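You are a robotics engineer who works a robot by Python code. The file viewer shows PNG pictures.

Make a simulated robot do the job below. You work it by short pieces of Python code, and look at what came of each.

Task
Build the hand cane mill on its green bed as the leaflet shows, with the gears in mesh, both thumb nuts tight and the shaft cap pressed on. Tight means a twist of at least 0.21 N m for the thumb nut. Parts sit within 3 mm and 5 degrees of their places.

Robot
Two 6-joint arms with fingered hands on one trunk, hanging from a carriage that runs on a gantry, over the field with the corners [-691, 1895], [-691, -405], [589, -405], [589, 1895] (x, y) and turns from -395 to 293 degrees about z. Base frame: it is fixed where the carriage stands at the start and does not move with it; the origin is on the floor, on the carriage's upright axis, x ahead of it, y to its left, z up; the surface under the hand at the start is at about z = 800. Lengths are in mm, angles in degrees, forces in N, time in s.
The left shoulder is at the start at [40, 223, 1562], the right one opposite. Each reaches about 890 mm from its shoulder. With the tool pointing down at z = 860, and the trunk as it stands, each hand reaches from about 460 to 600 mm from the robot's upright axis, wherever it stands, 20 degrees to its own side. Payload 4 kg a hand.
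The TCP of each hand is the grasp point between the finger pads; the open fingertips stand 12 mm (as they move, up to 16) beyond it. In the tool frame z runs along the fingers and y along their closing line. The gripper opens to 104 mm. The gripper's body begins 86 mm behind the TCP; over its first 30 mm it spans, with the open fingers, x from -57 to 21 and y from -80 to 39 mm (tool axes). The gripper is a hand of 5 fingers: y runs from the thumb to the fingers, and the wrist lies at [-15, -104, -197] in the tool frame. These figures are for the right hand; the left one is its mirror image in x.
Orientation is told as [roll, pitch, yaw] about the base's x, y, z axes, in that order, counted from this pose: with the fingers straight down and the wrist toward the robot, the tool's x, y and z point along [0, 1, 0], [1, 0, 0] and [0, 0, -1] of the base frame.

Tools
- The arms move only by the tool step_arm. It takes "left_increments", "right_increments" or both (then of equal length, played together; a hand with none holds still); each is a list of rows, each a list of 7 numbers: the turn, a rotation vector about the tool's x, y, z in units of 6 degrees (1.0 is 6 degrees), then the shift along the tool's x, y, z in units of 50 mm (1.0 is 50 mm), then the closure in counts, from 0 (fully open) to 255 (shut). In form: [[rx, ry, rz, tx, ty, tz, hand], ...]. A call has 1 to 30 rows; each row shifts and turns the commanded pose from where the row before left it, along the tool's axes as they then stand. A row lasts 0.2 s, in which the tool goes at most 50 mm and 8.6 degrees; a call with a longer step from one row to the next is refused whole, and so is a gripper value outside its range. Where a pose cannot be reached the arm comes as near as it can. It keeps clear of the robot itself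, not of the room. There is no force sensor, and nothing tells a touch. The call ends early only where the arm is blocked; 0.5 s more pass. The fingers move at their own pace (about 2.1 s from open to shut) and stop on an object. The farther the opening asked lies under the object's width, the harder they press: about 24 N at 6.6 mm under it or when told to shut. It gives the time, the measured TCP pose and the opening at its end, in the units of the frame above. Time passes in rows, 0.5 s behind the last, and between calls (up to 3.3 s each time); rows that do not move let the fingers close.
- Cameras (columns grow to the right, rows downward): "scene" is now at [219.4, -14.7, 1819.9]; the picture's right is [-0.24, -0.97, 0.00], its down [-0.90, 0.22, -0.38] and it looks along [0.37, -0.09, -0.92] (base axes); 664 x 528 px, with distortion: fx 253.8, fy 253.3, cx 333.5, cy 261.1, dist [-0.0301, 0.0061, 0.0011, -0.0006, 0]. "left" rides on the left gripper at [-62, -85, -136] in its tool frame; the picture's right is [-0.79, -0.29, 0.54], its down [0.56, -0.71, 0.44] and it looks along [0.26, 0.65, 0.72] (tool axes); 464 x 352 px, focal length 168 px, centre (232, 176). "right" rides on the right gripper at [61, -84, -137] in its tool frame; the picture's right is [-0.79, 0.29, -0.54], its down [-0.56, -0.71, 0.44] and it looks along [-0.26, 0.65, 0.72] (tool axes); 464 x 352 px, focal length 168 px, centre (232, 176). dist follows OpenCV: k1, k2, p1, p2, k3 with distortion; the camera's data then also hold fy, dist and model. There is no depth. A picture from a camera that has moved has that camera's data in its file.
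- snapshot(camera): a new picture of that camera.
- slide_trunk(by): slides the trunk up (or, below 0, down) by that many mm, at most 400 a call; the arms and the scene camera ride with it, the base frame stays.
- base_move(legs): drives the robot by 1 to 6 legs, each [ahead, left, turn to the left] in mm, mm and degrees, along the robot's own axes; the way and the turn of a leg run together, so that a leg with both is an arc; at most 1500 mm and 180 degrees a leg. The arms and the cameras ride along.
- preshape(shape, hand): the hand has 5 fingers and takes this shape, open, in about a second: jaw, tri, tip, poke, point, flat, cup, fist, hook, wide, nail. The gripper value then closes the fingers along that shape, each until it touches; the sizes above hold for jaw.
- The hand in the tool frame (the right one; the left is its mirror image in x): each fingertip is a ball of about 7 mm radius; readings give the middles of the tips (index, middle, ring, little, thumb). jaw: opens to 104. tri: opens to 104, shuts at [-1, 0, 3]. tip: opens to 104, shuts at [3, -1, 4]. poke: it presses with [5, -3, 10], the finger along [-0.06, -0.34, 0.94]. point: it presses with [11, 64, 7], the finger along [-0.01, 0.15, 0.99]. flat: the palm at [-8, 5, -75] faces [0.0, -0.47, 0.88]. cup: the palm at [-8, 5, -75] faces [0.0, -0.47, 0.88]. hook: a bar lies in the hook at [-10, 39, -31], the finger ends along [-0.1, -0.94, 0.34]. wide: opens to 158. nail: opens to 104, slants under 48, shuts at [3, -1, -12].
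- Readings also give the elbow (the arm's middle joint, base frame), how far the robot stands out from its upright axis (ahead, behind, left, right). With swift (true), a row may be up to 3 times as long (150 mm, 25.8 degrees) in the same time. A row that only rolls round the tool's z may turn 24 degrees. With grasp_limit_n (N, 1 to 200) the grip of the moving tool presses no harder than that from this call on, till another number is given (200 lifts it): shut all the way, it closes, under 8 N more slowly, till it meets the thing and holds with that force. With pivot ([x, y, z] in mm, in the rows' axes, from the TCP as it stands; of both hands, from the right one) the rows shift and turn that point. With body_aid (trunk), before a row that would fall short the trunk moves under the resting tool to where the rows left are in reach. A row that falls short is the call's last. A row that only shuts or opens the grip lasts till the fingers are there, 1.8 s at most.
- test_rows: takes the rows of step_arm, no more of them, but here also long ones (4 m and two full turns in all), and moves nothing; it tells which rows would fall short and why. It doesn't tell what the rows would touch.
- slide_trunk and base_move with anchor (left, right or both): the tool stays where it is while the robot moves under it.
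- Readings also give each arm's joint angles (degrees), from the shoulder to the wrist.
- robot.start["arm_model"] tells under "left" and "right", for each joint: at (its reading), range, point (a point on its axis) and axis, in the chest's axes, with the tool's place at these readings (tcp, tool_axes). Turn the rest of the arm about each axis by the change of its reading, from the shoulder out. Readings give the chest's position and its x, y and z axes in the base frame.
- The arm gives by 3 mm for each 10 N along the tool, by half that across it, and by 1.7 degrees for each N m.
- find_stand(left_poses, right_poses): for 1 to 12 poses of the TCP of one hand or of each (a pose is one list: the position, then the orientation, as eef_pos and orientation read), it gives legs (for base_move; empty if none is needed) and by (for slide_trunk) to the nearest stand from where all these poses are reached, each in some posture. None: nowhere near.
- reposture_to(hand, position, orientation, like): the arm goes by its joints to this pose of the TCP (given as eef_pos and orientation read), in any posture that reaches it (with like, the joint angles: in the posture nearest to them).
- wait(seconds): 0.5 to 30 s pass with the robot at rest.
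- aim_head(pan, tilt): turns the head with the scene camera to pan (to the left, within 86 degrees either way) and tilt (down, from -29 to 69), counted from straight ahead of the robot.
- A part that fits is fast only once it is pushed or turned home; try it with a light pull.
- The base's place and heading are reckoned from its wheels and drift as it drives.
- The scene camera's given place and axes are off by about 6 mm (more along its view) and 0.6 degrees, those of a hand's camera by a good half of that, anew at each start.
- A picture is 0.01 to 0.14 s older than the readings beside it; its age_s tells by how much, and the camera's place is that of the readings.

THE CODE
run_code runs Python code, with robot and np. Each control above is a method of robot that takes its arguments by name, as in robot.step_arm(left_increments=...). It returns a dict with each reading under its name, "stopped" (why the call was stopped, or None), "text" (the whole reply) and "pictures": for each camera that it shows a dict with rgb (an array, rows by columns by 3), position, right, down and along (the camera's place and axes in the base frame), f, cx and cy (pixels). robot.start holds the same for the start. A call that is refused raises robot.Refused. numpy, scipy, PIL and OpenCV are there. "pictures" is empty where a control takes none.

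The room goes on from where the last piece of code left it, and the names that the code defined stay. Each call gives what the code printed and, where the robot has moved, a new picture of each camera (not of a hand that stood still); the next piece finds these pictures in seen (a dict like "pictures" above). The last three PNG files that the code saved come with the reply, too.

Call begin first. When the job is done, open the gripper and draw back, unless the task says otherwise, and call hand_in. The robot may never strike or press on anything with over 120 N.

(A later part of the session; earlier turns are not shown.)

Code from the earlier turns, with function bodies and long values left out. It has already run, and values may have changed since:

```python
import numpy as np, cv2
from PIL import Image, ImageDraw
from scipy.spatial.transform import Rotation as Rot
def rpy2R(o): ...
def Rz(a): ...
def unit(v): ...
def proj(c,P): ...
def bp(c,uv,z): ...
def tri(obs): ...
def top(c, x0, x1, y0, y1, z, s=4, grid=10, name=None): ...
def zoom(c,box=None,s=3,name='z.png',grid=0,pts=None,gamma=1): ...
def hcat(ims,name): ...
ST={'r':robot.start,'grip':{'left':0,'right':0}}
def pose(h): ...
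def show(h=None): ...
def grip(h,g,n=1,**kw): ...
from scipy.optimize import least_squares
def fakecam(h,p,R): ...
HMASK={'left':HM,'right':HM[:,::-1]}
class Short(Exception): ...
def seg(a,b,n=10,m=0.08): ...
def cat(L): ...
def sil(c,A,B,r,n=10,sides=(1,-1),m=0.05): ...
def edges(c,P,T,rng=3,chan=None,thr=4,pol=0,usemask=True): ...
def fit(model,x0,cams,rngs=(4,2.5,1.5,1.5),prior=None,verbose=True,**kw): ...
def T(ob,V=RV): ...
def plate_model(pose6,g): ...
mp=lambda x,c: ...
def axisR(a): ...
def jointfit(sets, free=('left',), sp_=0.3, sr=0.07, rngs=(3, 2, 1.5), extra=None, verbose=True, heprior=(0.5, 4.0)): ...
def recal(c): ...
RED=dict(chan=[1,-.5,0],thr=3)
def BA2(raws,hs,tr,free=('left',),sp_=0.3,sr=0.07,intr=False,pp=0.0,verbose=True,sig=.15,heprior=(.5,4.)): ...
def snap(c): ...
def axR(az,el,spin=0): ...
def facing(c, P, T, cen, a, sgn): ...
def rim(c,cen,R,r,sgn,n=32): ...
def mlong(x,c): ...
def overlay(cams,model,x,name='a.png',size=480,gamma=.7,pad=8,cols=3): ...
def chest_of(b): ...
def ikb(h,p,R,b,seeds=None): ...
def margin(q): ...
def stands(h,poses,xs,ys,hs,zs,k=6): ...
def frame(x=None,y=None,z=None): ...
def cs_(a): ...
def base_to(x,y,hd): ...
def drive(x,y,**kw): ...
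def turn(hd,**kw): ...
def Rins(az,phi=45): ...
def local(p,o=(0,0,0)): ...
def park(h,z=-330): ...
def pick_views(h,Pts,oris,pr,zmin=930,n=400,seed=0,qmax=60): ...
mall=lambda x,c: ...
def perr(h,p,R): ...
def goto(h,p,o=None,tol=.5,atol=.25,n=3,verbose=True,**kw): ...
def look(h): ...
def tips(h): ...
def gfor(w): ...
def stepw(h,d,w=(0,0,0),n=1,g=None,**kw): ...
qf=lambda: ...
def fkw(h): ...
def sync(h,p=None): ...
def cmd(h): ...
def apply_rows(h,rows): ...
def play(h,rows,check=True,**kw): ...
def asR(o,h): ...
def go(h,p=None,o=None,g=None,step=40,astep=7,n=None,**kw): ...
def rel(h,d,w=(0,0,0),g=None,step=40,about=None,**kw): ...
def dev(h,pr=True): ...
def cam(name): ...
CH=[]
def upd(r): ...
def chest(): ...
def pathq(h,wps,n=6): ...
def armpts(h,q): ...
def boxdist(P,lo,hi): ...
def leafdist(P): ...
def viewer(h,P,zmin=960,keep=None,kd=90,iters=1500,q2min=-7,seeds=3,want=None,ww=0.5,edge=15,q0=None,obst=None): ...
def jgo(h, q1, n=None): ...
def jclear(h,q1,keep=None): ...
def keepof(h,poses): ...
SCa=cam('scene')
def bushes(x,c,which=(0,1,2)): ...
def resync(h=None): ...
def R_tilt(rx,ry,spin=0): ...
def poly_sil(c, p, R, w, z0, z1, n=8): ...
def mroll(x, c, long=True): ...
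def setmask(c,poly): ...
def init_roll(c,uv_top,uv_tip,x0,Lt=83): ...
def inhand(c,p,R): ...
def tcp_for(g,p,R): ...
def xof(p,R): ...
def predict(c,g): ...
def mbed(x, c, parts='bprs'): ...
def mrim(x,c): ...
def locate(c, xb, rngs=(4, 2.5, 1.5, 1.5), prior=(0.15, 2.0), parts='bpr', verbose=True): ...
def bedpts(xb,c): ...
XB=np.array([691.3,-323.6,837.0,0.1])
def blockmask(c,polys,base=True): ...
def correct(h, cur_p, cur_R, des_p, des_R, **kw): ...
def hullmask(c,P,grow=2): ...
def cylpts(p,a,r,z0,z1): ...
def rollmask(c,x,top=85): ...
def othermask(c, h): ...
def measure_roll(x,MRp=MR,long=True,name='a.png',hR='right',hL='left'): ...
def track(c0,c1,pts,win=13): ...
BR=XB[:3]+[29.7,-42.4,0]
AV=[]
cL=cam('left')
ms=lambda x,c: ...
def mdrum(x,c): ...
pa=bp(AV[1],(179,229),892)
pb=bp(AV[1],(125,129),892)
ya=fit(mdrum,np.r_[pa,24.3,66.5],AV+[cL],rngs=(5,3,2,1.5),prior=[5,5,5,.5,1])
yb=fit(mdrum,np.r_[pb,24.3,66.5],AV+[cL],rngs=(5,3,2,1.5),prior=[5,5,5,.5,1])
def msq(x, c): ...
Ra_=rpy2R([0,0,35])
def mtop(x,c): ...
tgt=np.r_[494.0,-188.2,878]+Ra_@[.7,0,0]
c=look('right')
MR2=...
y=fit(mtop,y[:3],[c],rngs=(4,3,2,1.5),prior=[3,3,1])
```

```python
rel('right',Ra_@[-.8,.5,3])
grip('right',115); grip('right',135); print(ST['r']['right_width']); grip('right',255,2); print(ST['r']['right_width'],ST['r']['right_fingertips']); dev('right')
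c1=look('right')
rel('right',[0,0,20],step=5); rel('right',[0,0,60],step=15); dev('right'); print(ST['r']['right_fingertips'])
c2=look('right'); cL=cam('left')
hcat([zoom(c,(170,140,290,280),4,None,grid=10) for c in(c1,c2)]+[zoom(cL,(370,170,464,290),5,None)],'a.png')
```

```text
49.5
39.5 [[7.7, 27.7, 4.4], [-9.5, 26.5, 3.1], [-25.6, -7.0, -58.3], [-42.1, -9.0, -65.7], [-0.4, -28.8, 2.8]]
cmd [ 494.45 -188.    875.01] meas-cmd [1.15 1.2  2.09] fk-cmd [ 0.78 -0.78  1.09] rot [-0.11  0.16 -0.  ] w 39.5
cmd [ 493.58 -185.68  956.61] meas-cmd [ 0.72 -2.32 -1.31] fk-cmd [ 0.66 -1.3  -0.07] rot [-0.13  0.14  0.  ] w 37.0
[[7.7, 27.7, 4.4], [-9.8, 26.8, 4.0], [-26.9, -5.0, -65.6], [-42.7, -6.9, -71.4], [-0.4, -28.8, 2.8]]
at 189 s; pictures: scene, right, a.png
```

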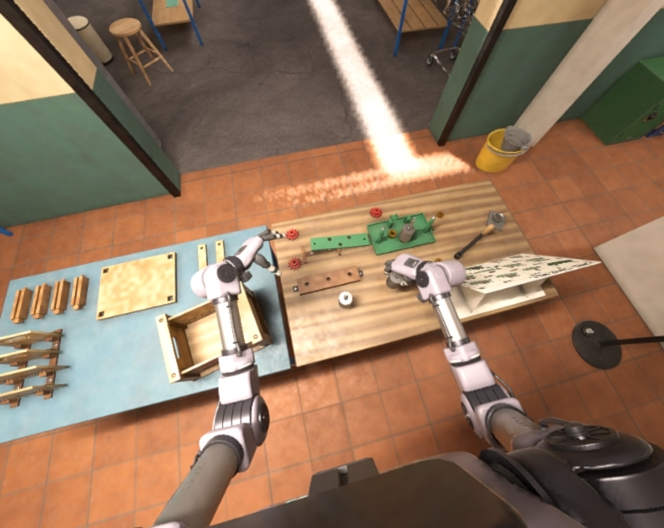

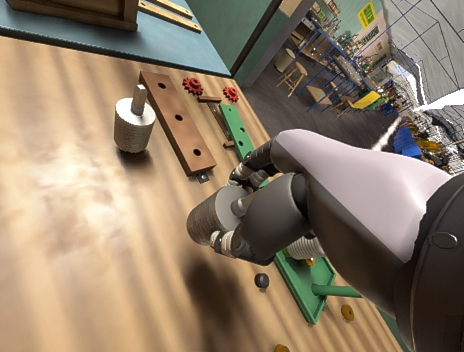

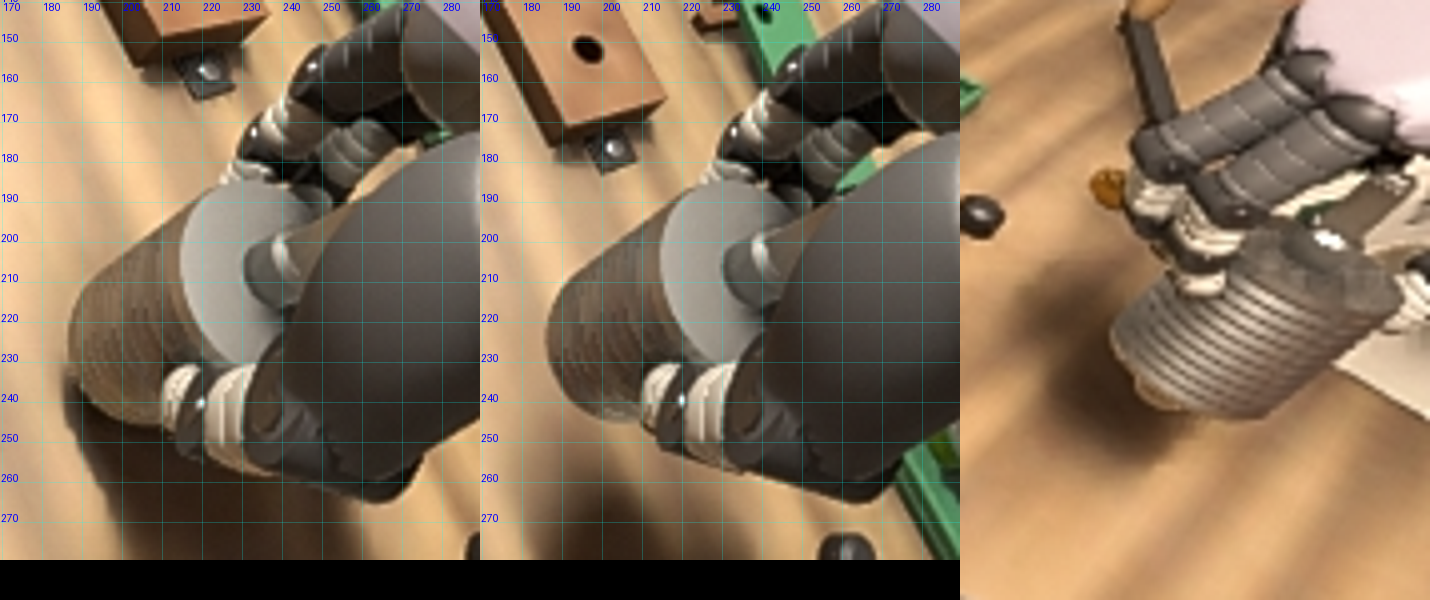

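```python
lib=r'''
def upd(r,reset=False):
    ST['r']=r
    if r.get('stopped'): print('STOPPED:',r['stopped'])
    c=np.array(r['chest position']); C=np.array(r['chest axes']).T; v=np.r_[c,np.degrees(Rot.from_matrix(C).as_rotvec())]
    if reset: CH.clear()
    if CH:
        m=np.mean(CH,0)
        if np.linalg.norm(m[:3]-v[:3])>6.0 or np.linalg.norm(m[3:]-v[3:])>.5: CH.clear(); print('chest moved',v-m)
    if not CH or np.abs(CH[-1][:3]-v[:3]).max()>.25: CH.append(v)
    return r
def drive(x,y,**kw):
    d,_=base_to(x,y,0); r=upd(robot.base_move(legs=[[float(d[0]),float(d[1]),0]],**kw),True); resync(); return r
def turn(hd,**kw):
    _,dh=base_to(0,0,hd); r=upd(robot.base_move(legs=[[0,0,float(dh)]],**kw),True); resync(); return r
def trunk(z,**kw):
    r=upd(robot.slide_trunk(by=float(z-chest()[0][2]),**kw),True); resync(); return r
def jgo_safe(h,q1,keep=None,zmin=940):
    m=jclear(h,q1,keep)
    if m[0]<zmin or m[2]<30 or m[3]<85 or m[4]<70 or (len(m)>5 and m[5:].min()<15): raise Short('path not clear')
    return jgo(h,q1)
'''
open('lib16.py','w').write(lib); exec(lib)
print(tri([(SCa,(207.5,316)),(cam('scene'),(243,286))]))
b=(356,-52,-20,1521)
for z in (890,1100): print(ikb('right',np.r_[BR[:2],z],rpy2R([0,0,37]),b))
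go('right',[520,-170,1115],[0,0,45],step=20,astep=4)
drive(356,-52); turn(-20); show()
```

```text
(array([630.14, 354.38, 893.57]), [np.float64(3.1), np.float64(2.7)])
(array([  5.78,  -1.21,   0.  ,  78.62,  32.21, -66.04, -65.63]), np.float64(3.0365518994195666e-13))
(array([  7.24,  -2.61,   0.  , 115.35,  28.21, -99.42, -46.63]), np.float64(2.656433475753141e-13))
left [906.6, -177.0, 1081.6] [-38.9, -10.7, -34.2] w 103.8 jaw q [13.6, -5.1, 0.0, 91.4, 41.5, -65.7, -8.6] elb [564.7, 75.6, 1197.7]
right [695.2, -473.3, 1115.6] [-0.1, -0.1, 25.0] w 36.9 tri q [4.6, 21.3, 0.0, 116.4, 44.3, -87.1, -29.7] elb [328.3, -414.1, 1206.3]
base [355.2, -52.1, -19.8] chest [356.5, -53.2, 1523.6] t 195.8
at 196 s; pictures: scene, right, left
```

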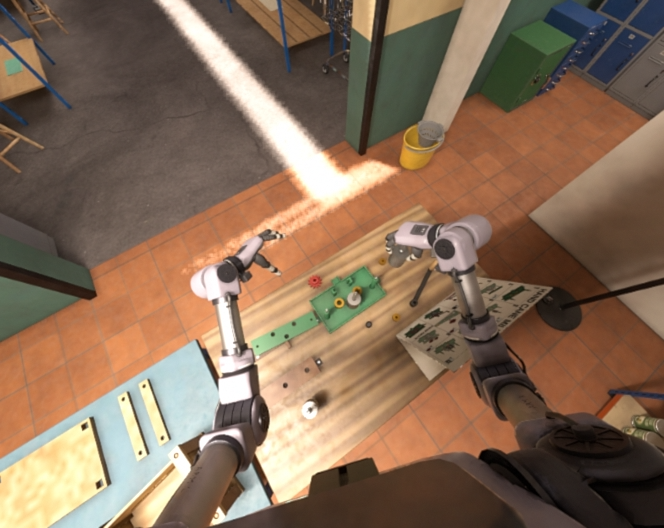

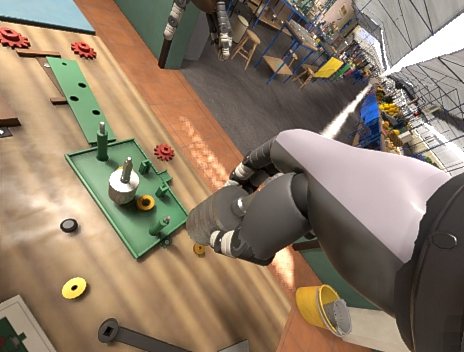

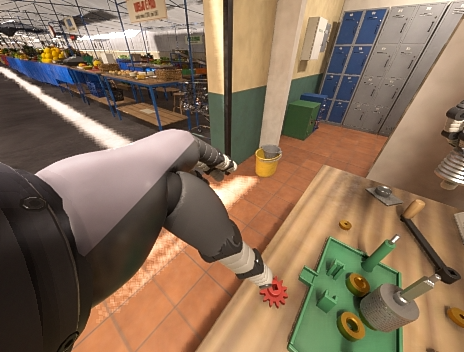

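```python
PLACED={'M':True,'R':False,'L':False}
def bedW(v,xb=None):
    xb=XB if xb is None else xb; return xb[:3]+Rz(xb[3])@np.array(v,float)
BLOC={'M':[0,0,0],'R':[29.73,-42.42,0],'L':[29.73,42.42,0]}
def placedmask(c,xb=None):
    m=np.zeros((352,464),np.uint8)
    for k,v in PLACED.items():
        if v: m|=rollmask(c,np.r_[bedW(BLOC[k],xb)+[0,0,69],0,0],85 if k=='M' else 43)
    return m
def findbed(cams,xb,rngs=(8,5,3,2,1.5),parts='bpr'):
    x=np.array(xb,float); x0=x.copy()
    ms=[]
    if 'b' in parts: ms.append((lambda x,c:mbed(x,c,'b'),RED))
    if 'p' in parts: ms.append((lambda x,c:mbed(x,c,'p'),{}))
    if 'r' in parts: ms.append((mrim,dict(chan=[-1,1,0],thr=3)))
    for rng in rngs:
        E=[]
        for c in cams:
            cm=dict(c,mask=c.get('mask',HMASK[c['h']])|placedmask(c,x))
            E+=[(c,m)+edges(cm,*m(x,c),rng,**kw) for m,kw in ms]
        f=lambda y: np.concatenate([((proj(c,m(y,c)[0])-e)*n).sum(1)[ok] for c,m,e,n,ok in E])
        def g(y):
            r=f(y)/max(.3,rng/8); return np.r_[np.sign(r)*np.sqrt(2*np.log1p(r*r/2)),(y-x0)/[20,20,.7,2]]
        x=least_squares(g,x,method='lm').x
    print('bed',x,'n',[int(e[4].sum()) for e in E],'med',np.round(np.median(abs(f(x))),2)); return x
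cR=look('right'); cL=cam('left'); cR['mask']=HMASK['right']|hullmask(cR,cylpts(cR['tcp'][0],np.array([0,0,1.]),26,-80,15))
print(findbed([cL],XB)); XB=findbed([cR],XB)
overlay([cR,cL],lambda x,c:(bedpts(x,c),None),XB,size=600)
BR=bedW(BLOC['R']); K=keepof('right',[(np.r_[BR[:2],z],rpy2R([0,0,37])) for z in(890,1000,1100)])
OBST=[([330,250,800],[680,620,960]),([645,-460,800],[800,-190,945]),([680,-335,800],[705,-312,992]),([455,-30,800],[510,22,935])]
vw=viewer('left',[BR,BR+[0,0,130],bedW([100,-130,0]),bedW([60,60,0])],zmin=870,keep=K,want=[-.45,-.9,-.25],ww=.8)
```

```text
bed [ 691.87 -323.7   834.81    0.25] n [52, 32, 35] med 0.25
[ 691.87 -323.7   834.81    0.25]
bed [ 693.27 -326.29  836.07    0.14] n [27, 56, 59] med 0.19
0.41 [ 21.  -5.  52.  70. -43. -83.] [ 907.9  -218.84  926.7 ] [ -7.91 -30.47 -61.48] cam [ 800.74 -111.02 1007.05]
0.37 [ 32.  -4.  38.  56. -47. -70.] [ 933.12 -191.91  914.59] [-11.99 -16.56 -62.22] cam [ 847.09  -98.14 1030.23]
0.31 [ 11.  -6.  67.  55. -39. -63.] [ 891.31 -173.89  919.28] [-11.04 -24.97 -50.98] cam [ 777.12  -88.26 1015.16]
at 196 s; pictures: scene, a.png
```

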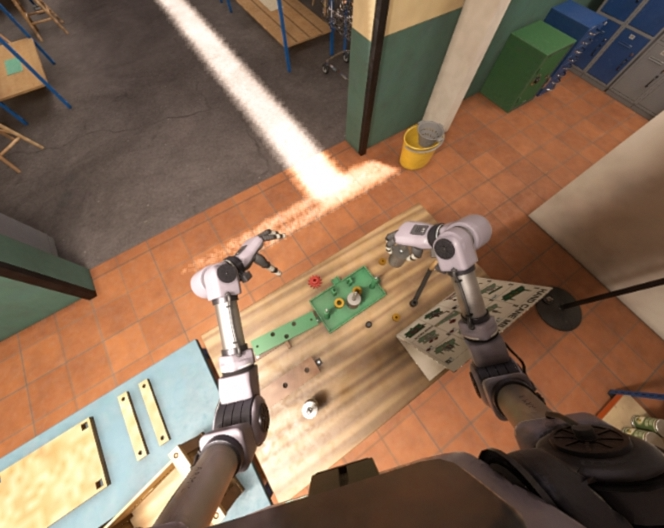

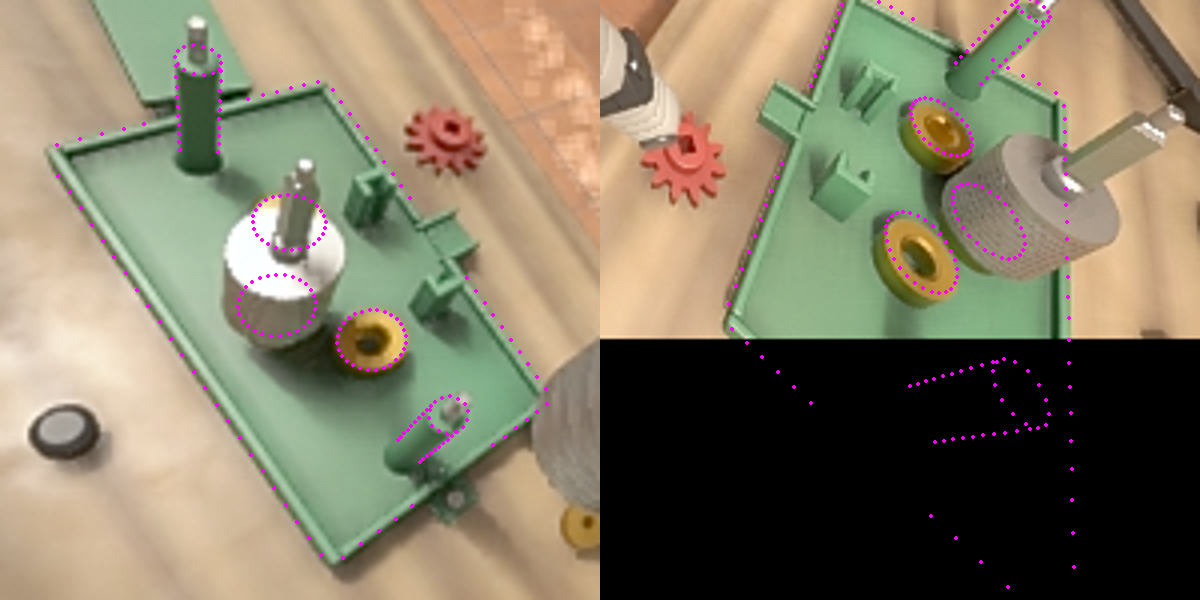

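```python
jgo_safe('left',vw[0][1],keepof('right',[cmd('right')]),zmin=865)
out=unit(np.r_[BR[:2]-XB[:2],0]); Rg=rpy2R([0,0,37])
go('right',np.r_[BR[:2],1110]+out*8,Rg,step=20); go('right',np.r_[BR[:2],950]+out*8,Rg,step=15); dev('right')
MRS=[[(464,160),(330,130),(280,125),(224,165),(222,186),(240,184),(255,192),(243,205),(232,228),(208,228),(208,256),(270,270),(330,238),(400,352),(464,352)]]
def measure_roll(x,MRp,long=False,name='a.png',hR='right',hL='left',verbose=True):
    cR=look(hR); 
    if hR=='left': MRp=[[(463-u,v) for u,v in q] for q in MRp]
    cR=setmask(cR,MRp); cL=cam(hL); mL=othermask(cL,hR)|HMASK[hL]
    cRb=locate(dict(cR,mask=cR['mask']|rollmask(cR,x,43)|placedmask(cR)),XB,prior=(.15,2.5)); cLb=locate(dict(cL,mask=mL|rollmask(cL,x,43)|placedmask(cL)),XB,rngs=(5,4,2.5,1.5,1.5),prior=(.15,2.5))
    cRb['mask']=cR['mask']; cLb['mask']=mL
    def m(x,c):
        p=np.array(x[:3]); R=R_tilt(*x[3:6]); a=R[:,2]; r,L,w=x[6:9]
        return cat([sil(c,p-a*L,p,r,14),rim(c,p,R,r,1,48),rim(c,p-a*L,R,r,-1,48)]+poly_sil(c,p,R,w,16,36,6))
    x=np.array(x,float); x[:3]+=cRb['position']-cR['position']
    x=fit(m,x,[cRb,cLb],rngs=(4,3,2,1.5),prior=[3,3,3,3,3,5,.01,.01,.01])
    a=R_tilt(*x[3:5])[:,2]; print('stub end',x[:3]-a*91)
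    overlay([cRb,cLb],lambda x,c:cat([m(x,c),mbed(XB,c,'bp')]),x,name,size=760)
    return x,cRb,cLb
x,cRb,cLb=measure_roll(np.r_[pose('right')[0]+Rg@[-1,0,-13],0,0,4,24.35,68,5.27],MRS); print(BR)
```

```text
min hand z, arm z, leaf(hand,arm), other, boxes [ 875.59 1019.64  409.12  517.9   240.76  238.53   53.7   196.12  218.47]
cmd [ 727.56 -375.5   950.03] meas-cmd [-1.86  1.2  -1.23] fk-cmd [-0.45  1.22  0.74] rot [0.03 0.14 0.01] w 36.7
locate right rot [-0.16 -0.26  0.09] shift [ 0.92 -1.55 -0.41] n [21, 63, 47] med 0.18
locate left rot [ 0.21 -0.    0.15] shift [ 1.27 -2.96 -0.43] n [19, 4, 30] med 0.13
fit [ 727.65 -374.72  960.95    0.08    1.32    5.53   24.35   68.      5.27] sd [0.08 0.07 0.09 0.11 0.1  1.21 0.01 0.01 0.01] n [60, 29] med 0.2
stub end [ 725.56 -374.59  869.98]
[ 723.11 -368.64  836.07]
at 204 s; pictures: scene, right, left, a.png
```

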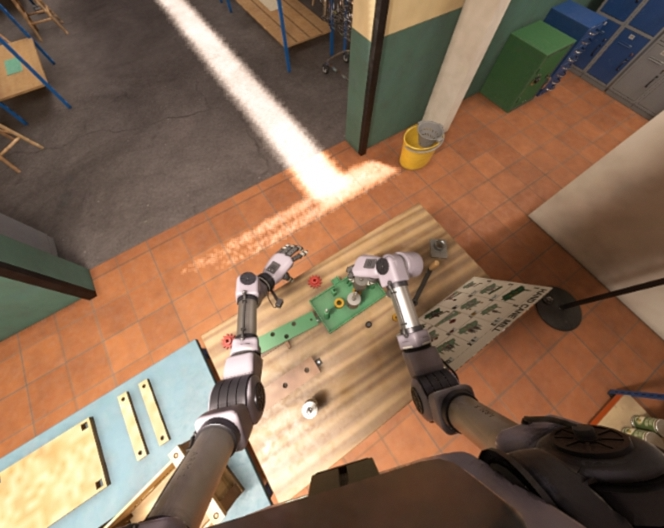

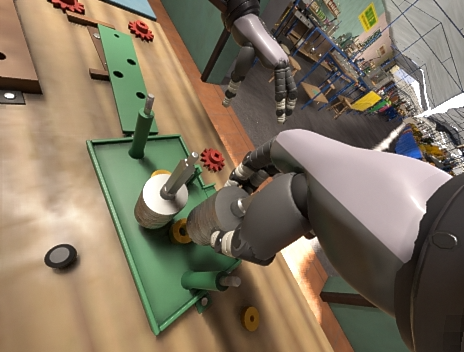

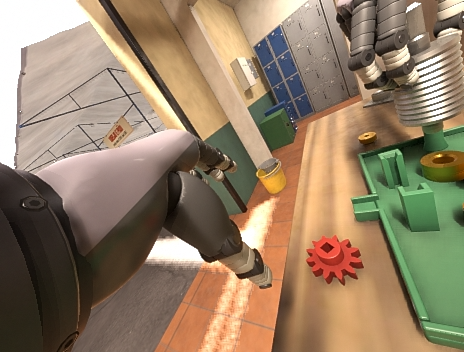

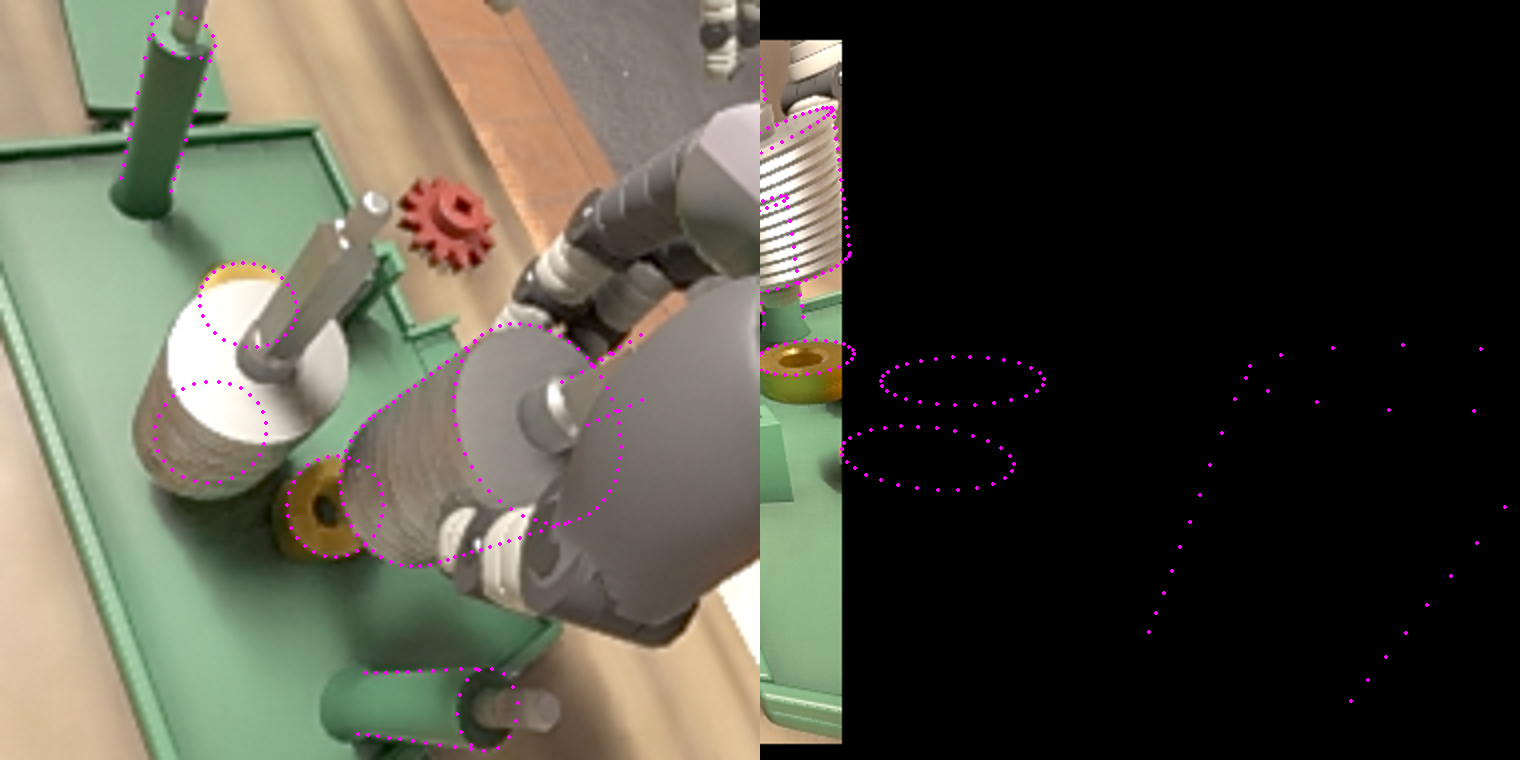

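```python
def pan(h,right=0,down=0,d=(0,0,0)):
    p,R=cmd(h); c=fakecam(h,p,R); return rel(h,d,c['down']*right-c['right']*down,about=c['position'])
def overlay(cams,model,x,name='a.png',size=480,gamma=.7,pad=8,cols=3):
    ims=[]
    for c in cams:
        P=model(x,c)[0]; P=P[(P-c['position'])@c['along']>10]; uv=proj(c,P); H,W=c['rgb'].shape[:2]; uv=uv[(uv[:,0]>0)&(uv[:,0]<W)&(uv[:,1]>0)&(uv[:,1]<H)]
        if len(uv)<2: continue
        lo=uv.min(0)-pad; hi=uv.max(0)+pad; m=(lo+hi)/2; w=max(hi-lo)
        s=max(1,int(size/w)); w=size/s
        ims.append(zoom(c,(m[0]-w/2,m[1]-w/2,m[0]+w/2,m[1]+w/2),s,None,pts=P,gamma=gamma).resize((size,size)))
    rows=(len(ims)+cols-1)//cols; o=Image.new('RGB',(size*min(cols,len(ims)),size*rows))
    for i,im in enumerate(ims): o.paste(im,(size*(i%cols),size*(i//cols)))
    o.save(name)
pan('left',10,0); show('left')
des=BR+[0,0,96]
correct('right',x[:3],R_tilt(*x[3:6]),des+[0,0,12]+out*1,Rz(x[5]),step=6); rel('right',[0,0,-12]-out*1,step=6); dev('right')
x,cRb,cLb=measure_roll(np.r_[des,0,0,x[5:]],MRS); print(BR)
```

```text
left [883.6, -228.3, 912.3] [-12.4, -25.9, -67.5] w 103.8 jaw q [26.7, -5.8, 0.0, 42.5, 67.4, -49.6, -83.4] elb [630.0, 46.9, 1230.1]
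cmd [ 723.27 -369.43  921.14] meas-cmd [-1.47  1.33 -1.64] fk-cmd [-0.73  1.26  0.61] rot [-0.06  0.19  0.01] w 35.8
locate right rot [-0.2  -0.38  0.14] shift [ 2.01 -1.32  1.17] n [15, 61, 45] med 0.31
locate left rot [ 0.05 -0.04  0.06] shift [ 0.71 -1.68  1.22] n [44, 0, 26] med 0.08
fit [ 722.61 -369.24  932.61    0.31    0.22    2.88   24.35   68.      5.27] sd [0.11 0.07 0.14 0.1  0.12 1.08 0.01 0.01 0.01] n [57, 30] med 0.23
stub end [ 722.26 -368.75  841.61]
[ 723.11 -368.64  836.07]
at 208 s; pictures: scene, right, left, a.png
```

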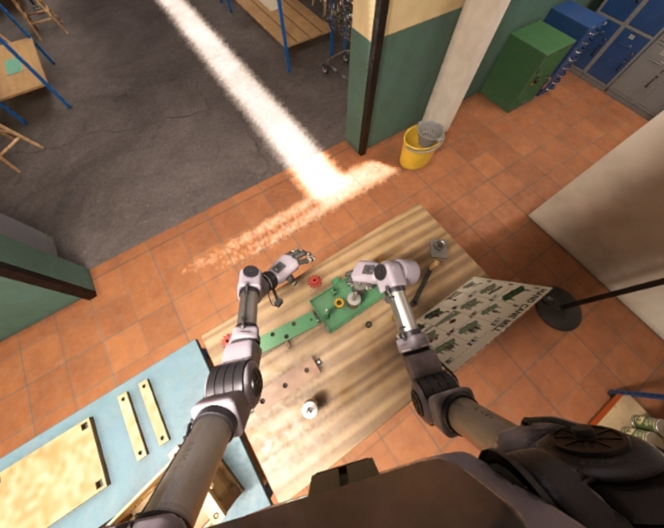

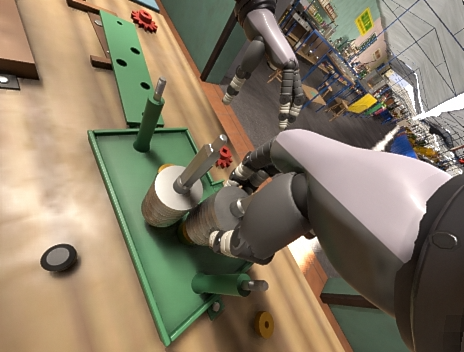

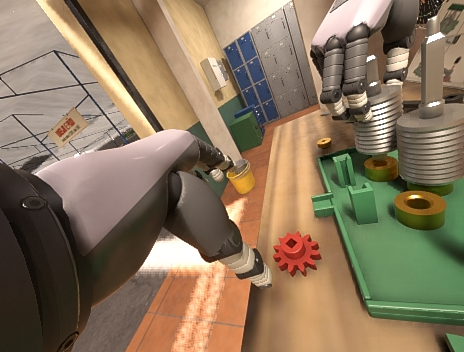

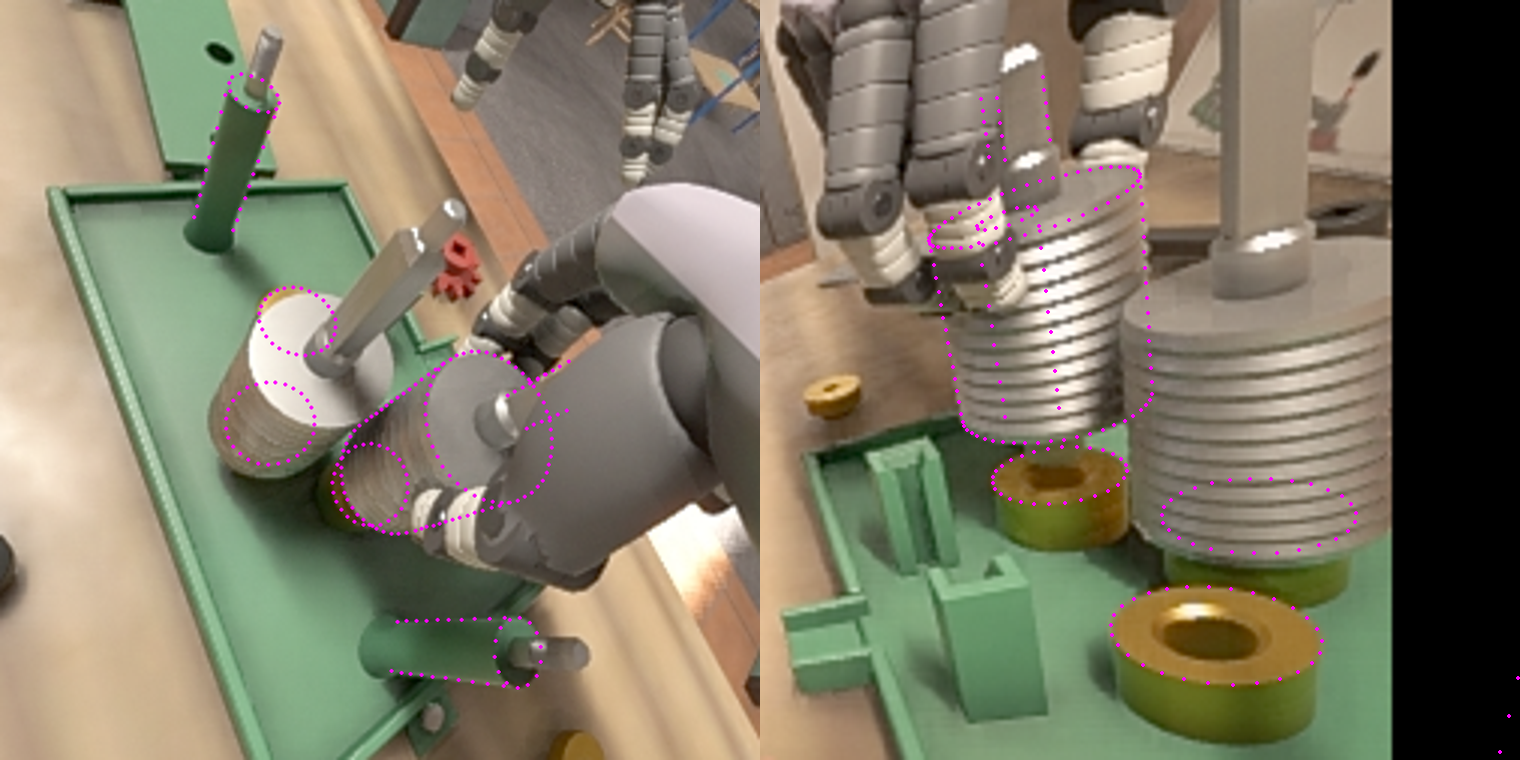

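```python
def lag(h):
    a,b,w=dev(h,False); return (a+2*b)/3
def descend(h,total,step=3,thr=2.5,d=(0,0,-1),base=None,verbose=True):
    d=unit(d); b=lag(h) if base is None else base; s=0; log=[]
    while s<total-1e-6:
        k=min(step,total-s); rel(h,d*k); s+=k; e=lag(h)-b; log.append((round(s,1),round(float(-e@d),1)))
        if -e@d>thr: break
    if verbose: print('descend (travel, held back)',log,'lateral',e-d*(e@d),'cmd',cmd(h)[0])
    return s,-e@d
rel('right',[.6,0,0])
s,e=descend('right',33,3,2.5)
x2,cRb,cLb=measure_roll(np.r_[des+[0,0,-s+e],0,0,x[5:]],MRS)
```

```text
descend (travel, held back) [(3, 0.4), (6, -0.1), (9, 0.1), (12, 0.2), (15, 0.2), (18, 0.4), (21, 0.3), (24, -0.1), (27, 0.3), (30, 2.6)] lateral [1.68 0.43 0.  ] cmd [ 723.87 -369.43  891.14]
locate right rot [-0.49 -0.55  0.21] shift [ 0.28 -1.28  1.69] n [3, 59, 43] med 0.37
locate left rot [ 0.08 -0.05 -0.01] shift [ 0.8  -1.52  1.1 ] n [28, 0, 25] med 0.09
fit [ 724.03 -369.15  905.03   -0.79    0.41    4.75   24.35   68.      5.27] sd [0.11 0.13 0.15 0.18 0.14 2.16 0.01 0.01 0.01] n [41, 32] med 0.22
stub end [ 723.38 -370.4   814.04]
at 214 s; pictures: scene, right, a.png
```

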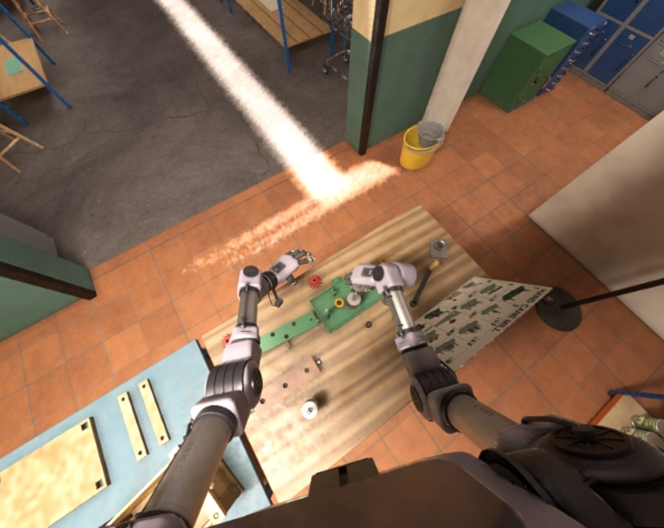

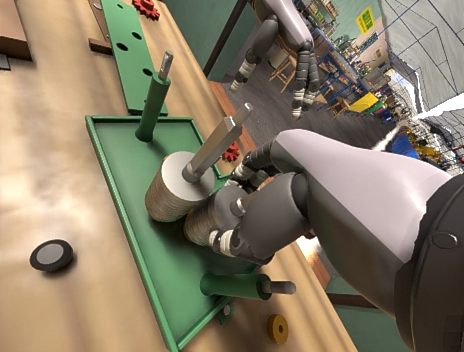

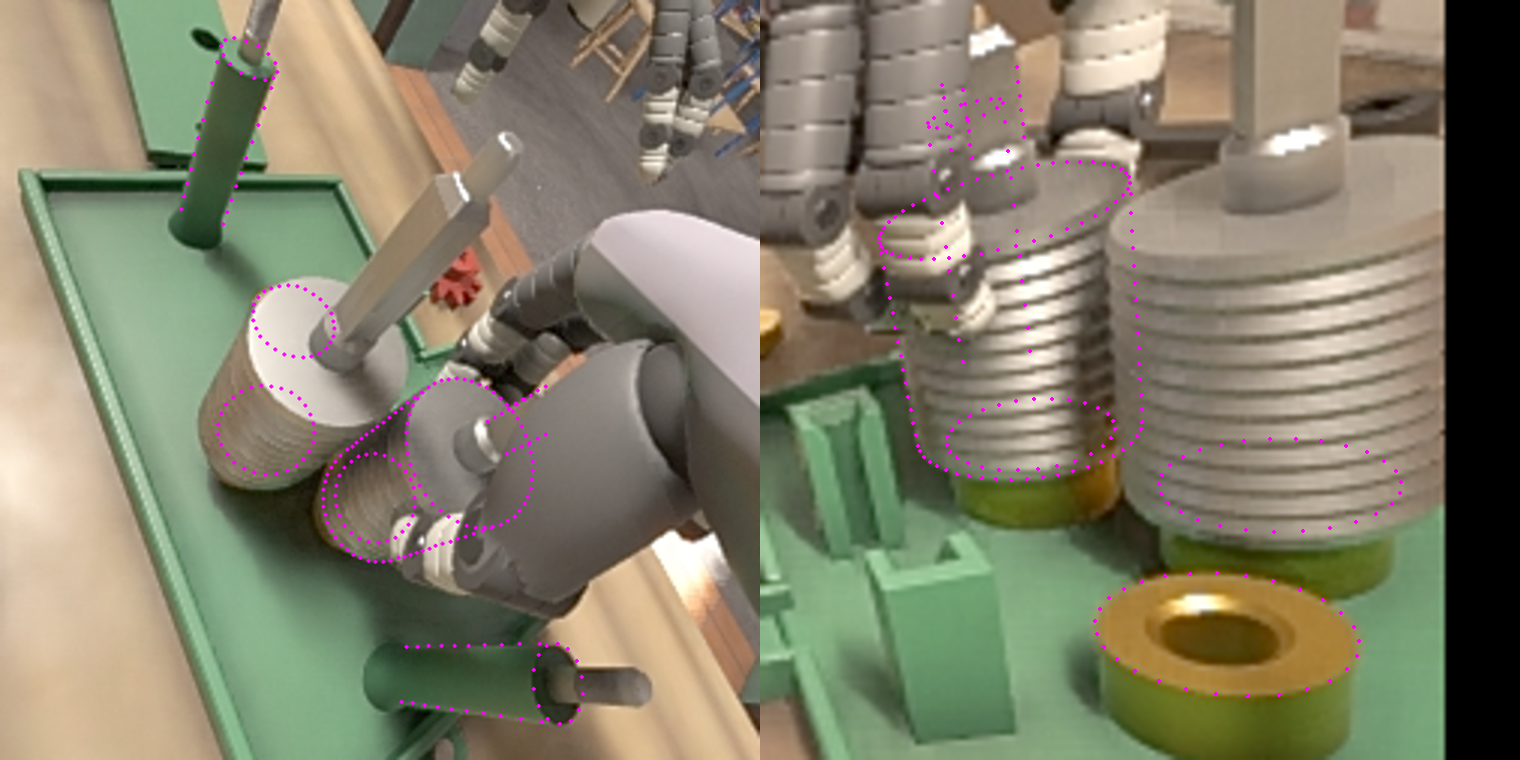

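```python
rel('right',[0,0,2]); grip('right',115); grip('right',75); rel('right',[0,0,60],step=12); rel('right',[0,0,110],step=30); PLACED['R']=True
def park(h,z=-330):
    s=1 if h=='left' else -1
    p,R=local([500,s*340,z]); go(h,p,R)
rel('left',[10,30,150]); park('left'); park('right')
upd(robot.preshape(shape='tri',hand='left')); grip('left',72)
turn(0); drive(60,-290); show()
```

```text
left [557.0, 51.6, 1194.2] [0.0, -0.1, 0.5] w 74.5 tri q [11.5, 19.3, 0.0, 119.9, 17.4, -93.0, 9.7] elb [187.5, 45.5, 1209.7]
right [559.3, -627.5, 1191.3] [-0.1, -0.2, 0.4] w 75.8 tri q [11.0, 18.8, 0.0, 120.1, 16.8, -92.6, 9.2] elb [191.0, -623.8, 1210.8]
base [62.5, -291.1, 0.4] chest [60.2, -290.6, 1523.4] t 232.7
at 233 s; pictures: scene, right, left
```

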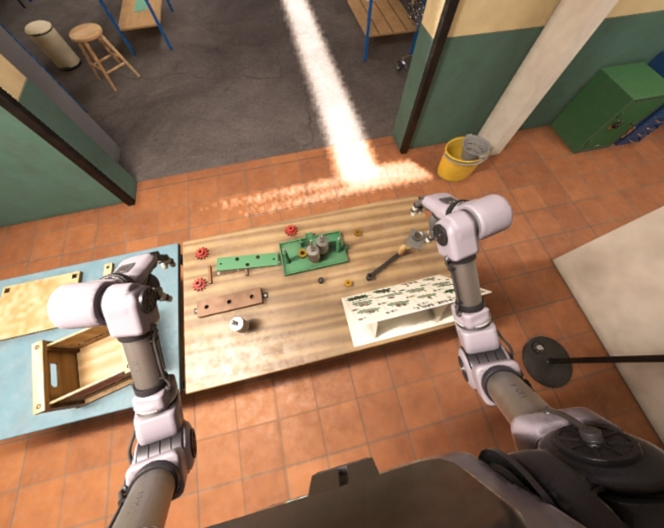

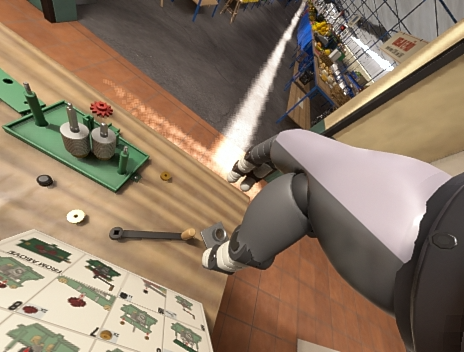

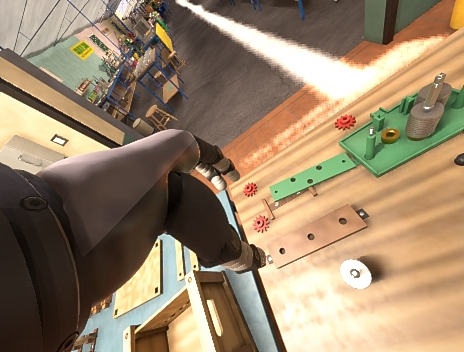

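```python
Rb_=rpy2R([0,0,-35]); BVw=[]
for p,o_ in [([510,40,1060],[0,0,-10]),([482,-5,955],[0,0,-35])]:
    go('left',p,o_,step=25); BVw.append(look('left')); dev('left')
yb=fit(mdrum,np.r_[yb[:3],24.35,68.5],BVw[:1],rngs=(8,5,3,2,1.5),prior=[10,10,.5,.01,.01])
yb=fit(mdrum,yb,BVw[1:],rngs=(4,3,2,1.5),prior=[5,5,.5,.01,.01])
overlay(BVw,mdrum,yb,'a.png',gamma=1.2,pad=20,size=600)
```

```text
cmd [ 509.95   39.87 1060.06] meas-cmd [-2.25 -0.17 -0.66] fk-cmd [0.41 0.72 0.32] rot [-0.    0.01  0.1 ] w 74.5
cmd [482.  -5. 955.] meas-cmd [-3.7 -0.4 -0.4] fk-cmd [-0.41  0.18  0.62] rot [0.03 0.22 0.  ] w 74.5
fit [481.51  -5.32 890.46  24.35  68.5 ] sd [0.11 0.09 0.42 0.01 0.01] n [76] med 0.16
fit [482.29  -5.57 890.68  24.35  68.5 ] sd [0.17 0.08 0.37 0.01 0.01] n [76] med 0.28
at 237 s; pictures: scene, left, a.png
```

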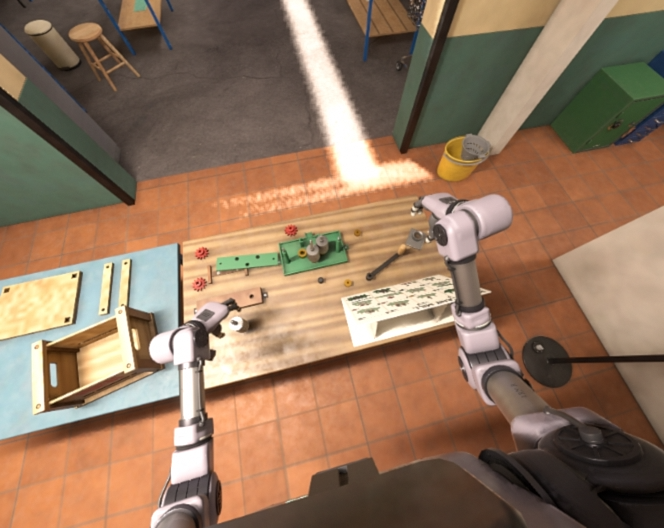

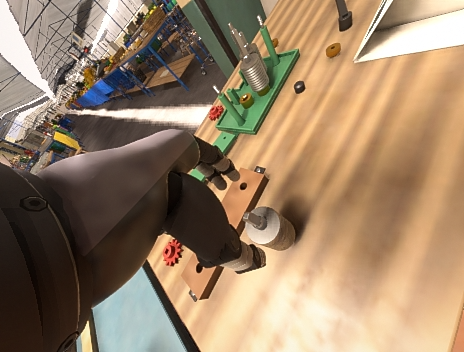

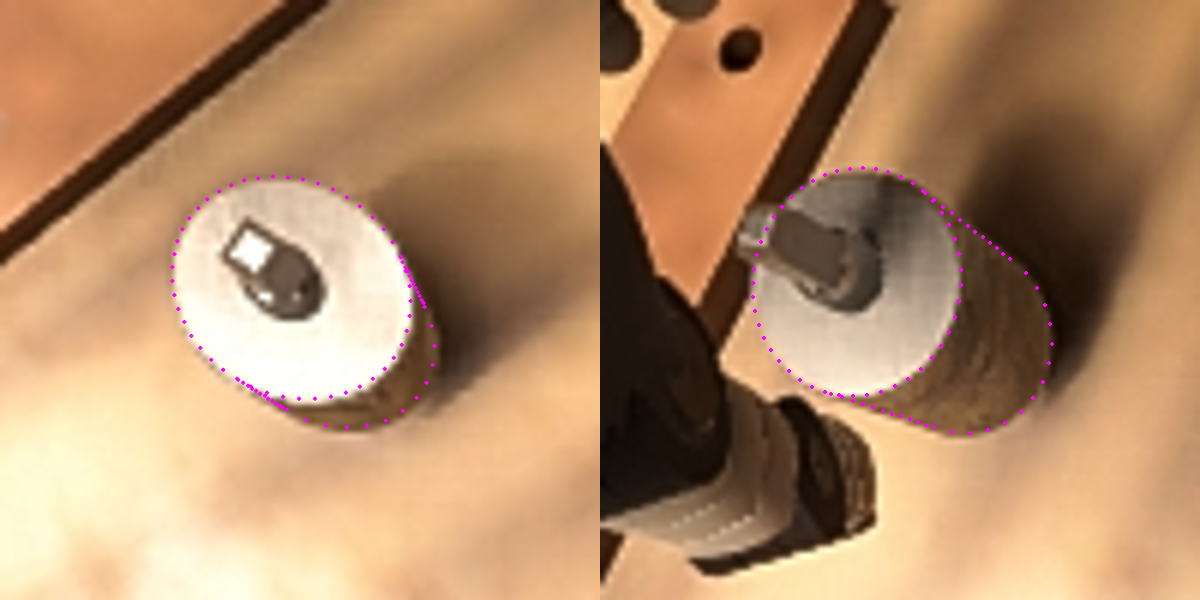

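```python
g=inhand(BVw[1],yb[:3],np.eye(3))[0]; print(g,ST['r']['left_fingertips'])
rel('left',Rb_@(g-[.7,0,0])*[1,1,0]); rel('left',[0,0,-(g[2]+12.5)],step=15); dev('left'); c=look('left')
setmask(c,[[(463-u,v) for u,v in MR2[0]]]); y=fit(mtop,yb[:3],[c],rngs=(4,3,2,1.5),prior=[3,3,1]); print('in tool',inhand(c,y,np.eye(3))[0])
zoom(c,(170,130,310,290),6,'a.png',pts=np.r_[mtop(y,c)[0],np.array(ST['r']['left_fingertips'])@c['tcp'][1].T+c['tcp'][0]],gamma=.7)
```

```text
[ 1.35  3.55 64.27] [[-10.1, 44.3, 4.1], [10.0, 45.4, 4.2], [26.0, -7.6, -54.9], [41.9, -9.7, -62.5], [0.3, -45.1, 2.5]]
cmd [485.28  -6.5  878.23] meas-cmd [-1.98 -0.3   0.27] fk-cmd [-0.27  0.49  0.52] rot [-0.05  0.28  0.  ] w 74.5
fit [482.79  -6.42 889.63] sd [0.39 0.12 0.62] n [27] med 0.1
in tool [  0.37  -0.16 -12.56]
at 240 s; pictures: scene, left, a.png
```

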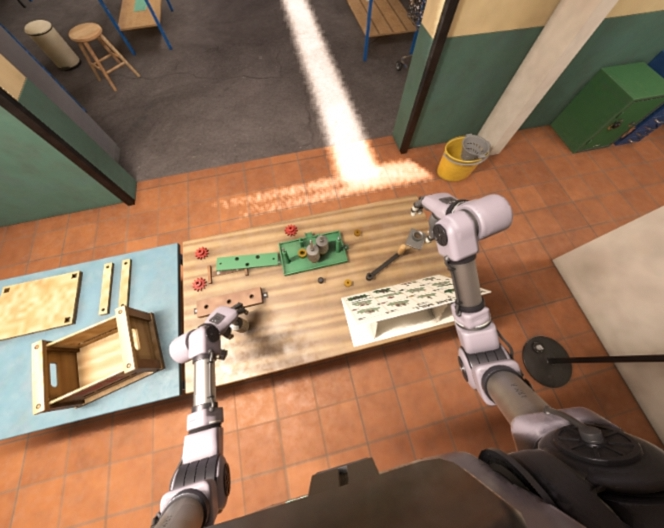

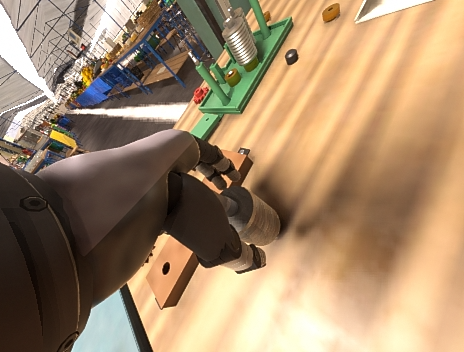

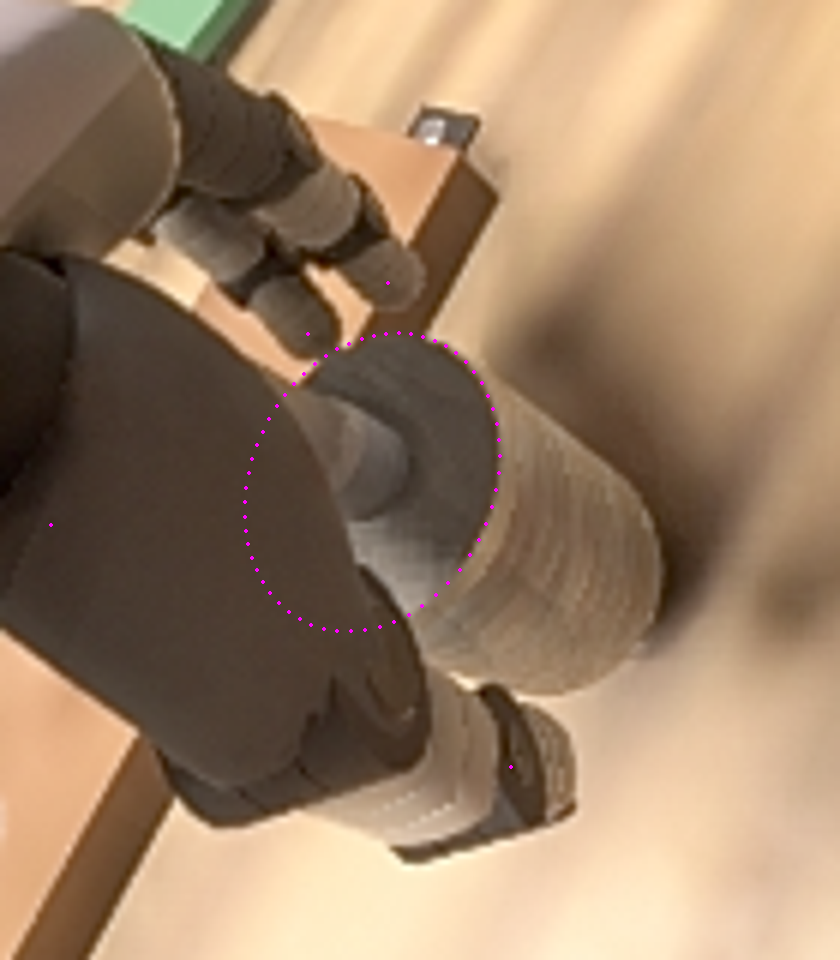

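```python
grip('left',115); grip('left',135); grip('left',255,2); print(ST['r']['left_width'],ST['r']['left_fingertips']); dev('left')
rel('left',[0,0,20],step=5); rel('left',[0,0,60],step=15); dev('left'); print(ST['r']['left_fingertips'])
BL=bedW(BLOC['L'])
o=stands('left',[(BL+[0,0,55],rpy2R([0,0,-33])),(BL+[0,0,260],rpy2R([0,0,-33]))],[250,320,390],[-400],[0,-8,-16,-30],[1523,1600],12)
```

```text
39.0 [[-8.0, 27.0, 4.2], [10.0, 27.1, 4.0], [26.7, -4.8, -65.3], [42.7, -8.3, -69.5], [0.0, -30.3, 3.7]]
cmd [485.1   -6.54 878.17] meas-cmd [-2.   -1.16 -0.97] fk-cmd [-0.19  1.17 -0.12] rot [ 0.01  0.36 -0.2 ] w 39.0
cmd [484.47  -7.08 957.96] meas-cmd [-1.27  0.48  0.04] fk-cmd [0.27 0.85 0.3 ] rot [ 0.07  0.43 -0.1 ] w 36.2
[[-8.0, 27.0, 4.2], [10.0, 27.1, 4.0], [27.5, -4.2, -66.4], [42.7, -7.4, -70.5], [0.9, -28.9, 3.4]]
14.9 (250, -400, -30, 1600) [-13   9  76  18 -26 -11] [-25  20 121  13 -57   9]
10.6 (250, -400, -16, 1600) [ -1   1  68  20 -33 -30] [ -9   1 114  11 -69 -17]
10.5 (250, -400, -16, 1523) [ -7   0  89  14 -47 -23] [ -5   1 125  11 -84 -14]
5.3 (320, -400, -16, 1600) [-12  -2  79  17 -32 -30] [-20  -5 123   8 -68 -21]
4.9 (320, -400, -30, 1600) [-22   5  83  11 -24  -8] [-35  12 128   7 -55   5]
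4.7 (250, -400, -30, 1523) [-20  12  95  13 -39  -3] [-26  30 133  16 -67  18]
3.2 (320, -400, -16, 1523) [-18  -3  98  12 -45 -24] [-16  -6 135   6 -83 -20]
0.8 (250, -400, -8, 1600) [  5  -5  62  19 -34 -39] [ -2  -9 108   8 -72 -28]
at 247 s; pictures: scene, left
```

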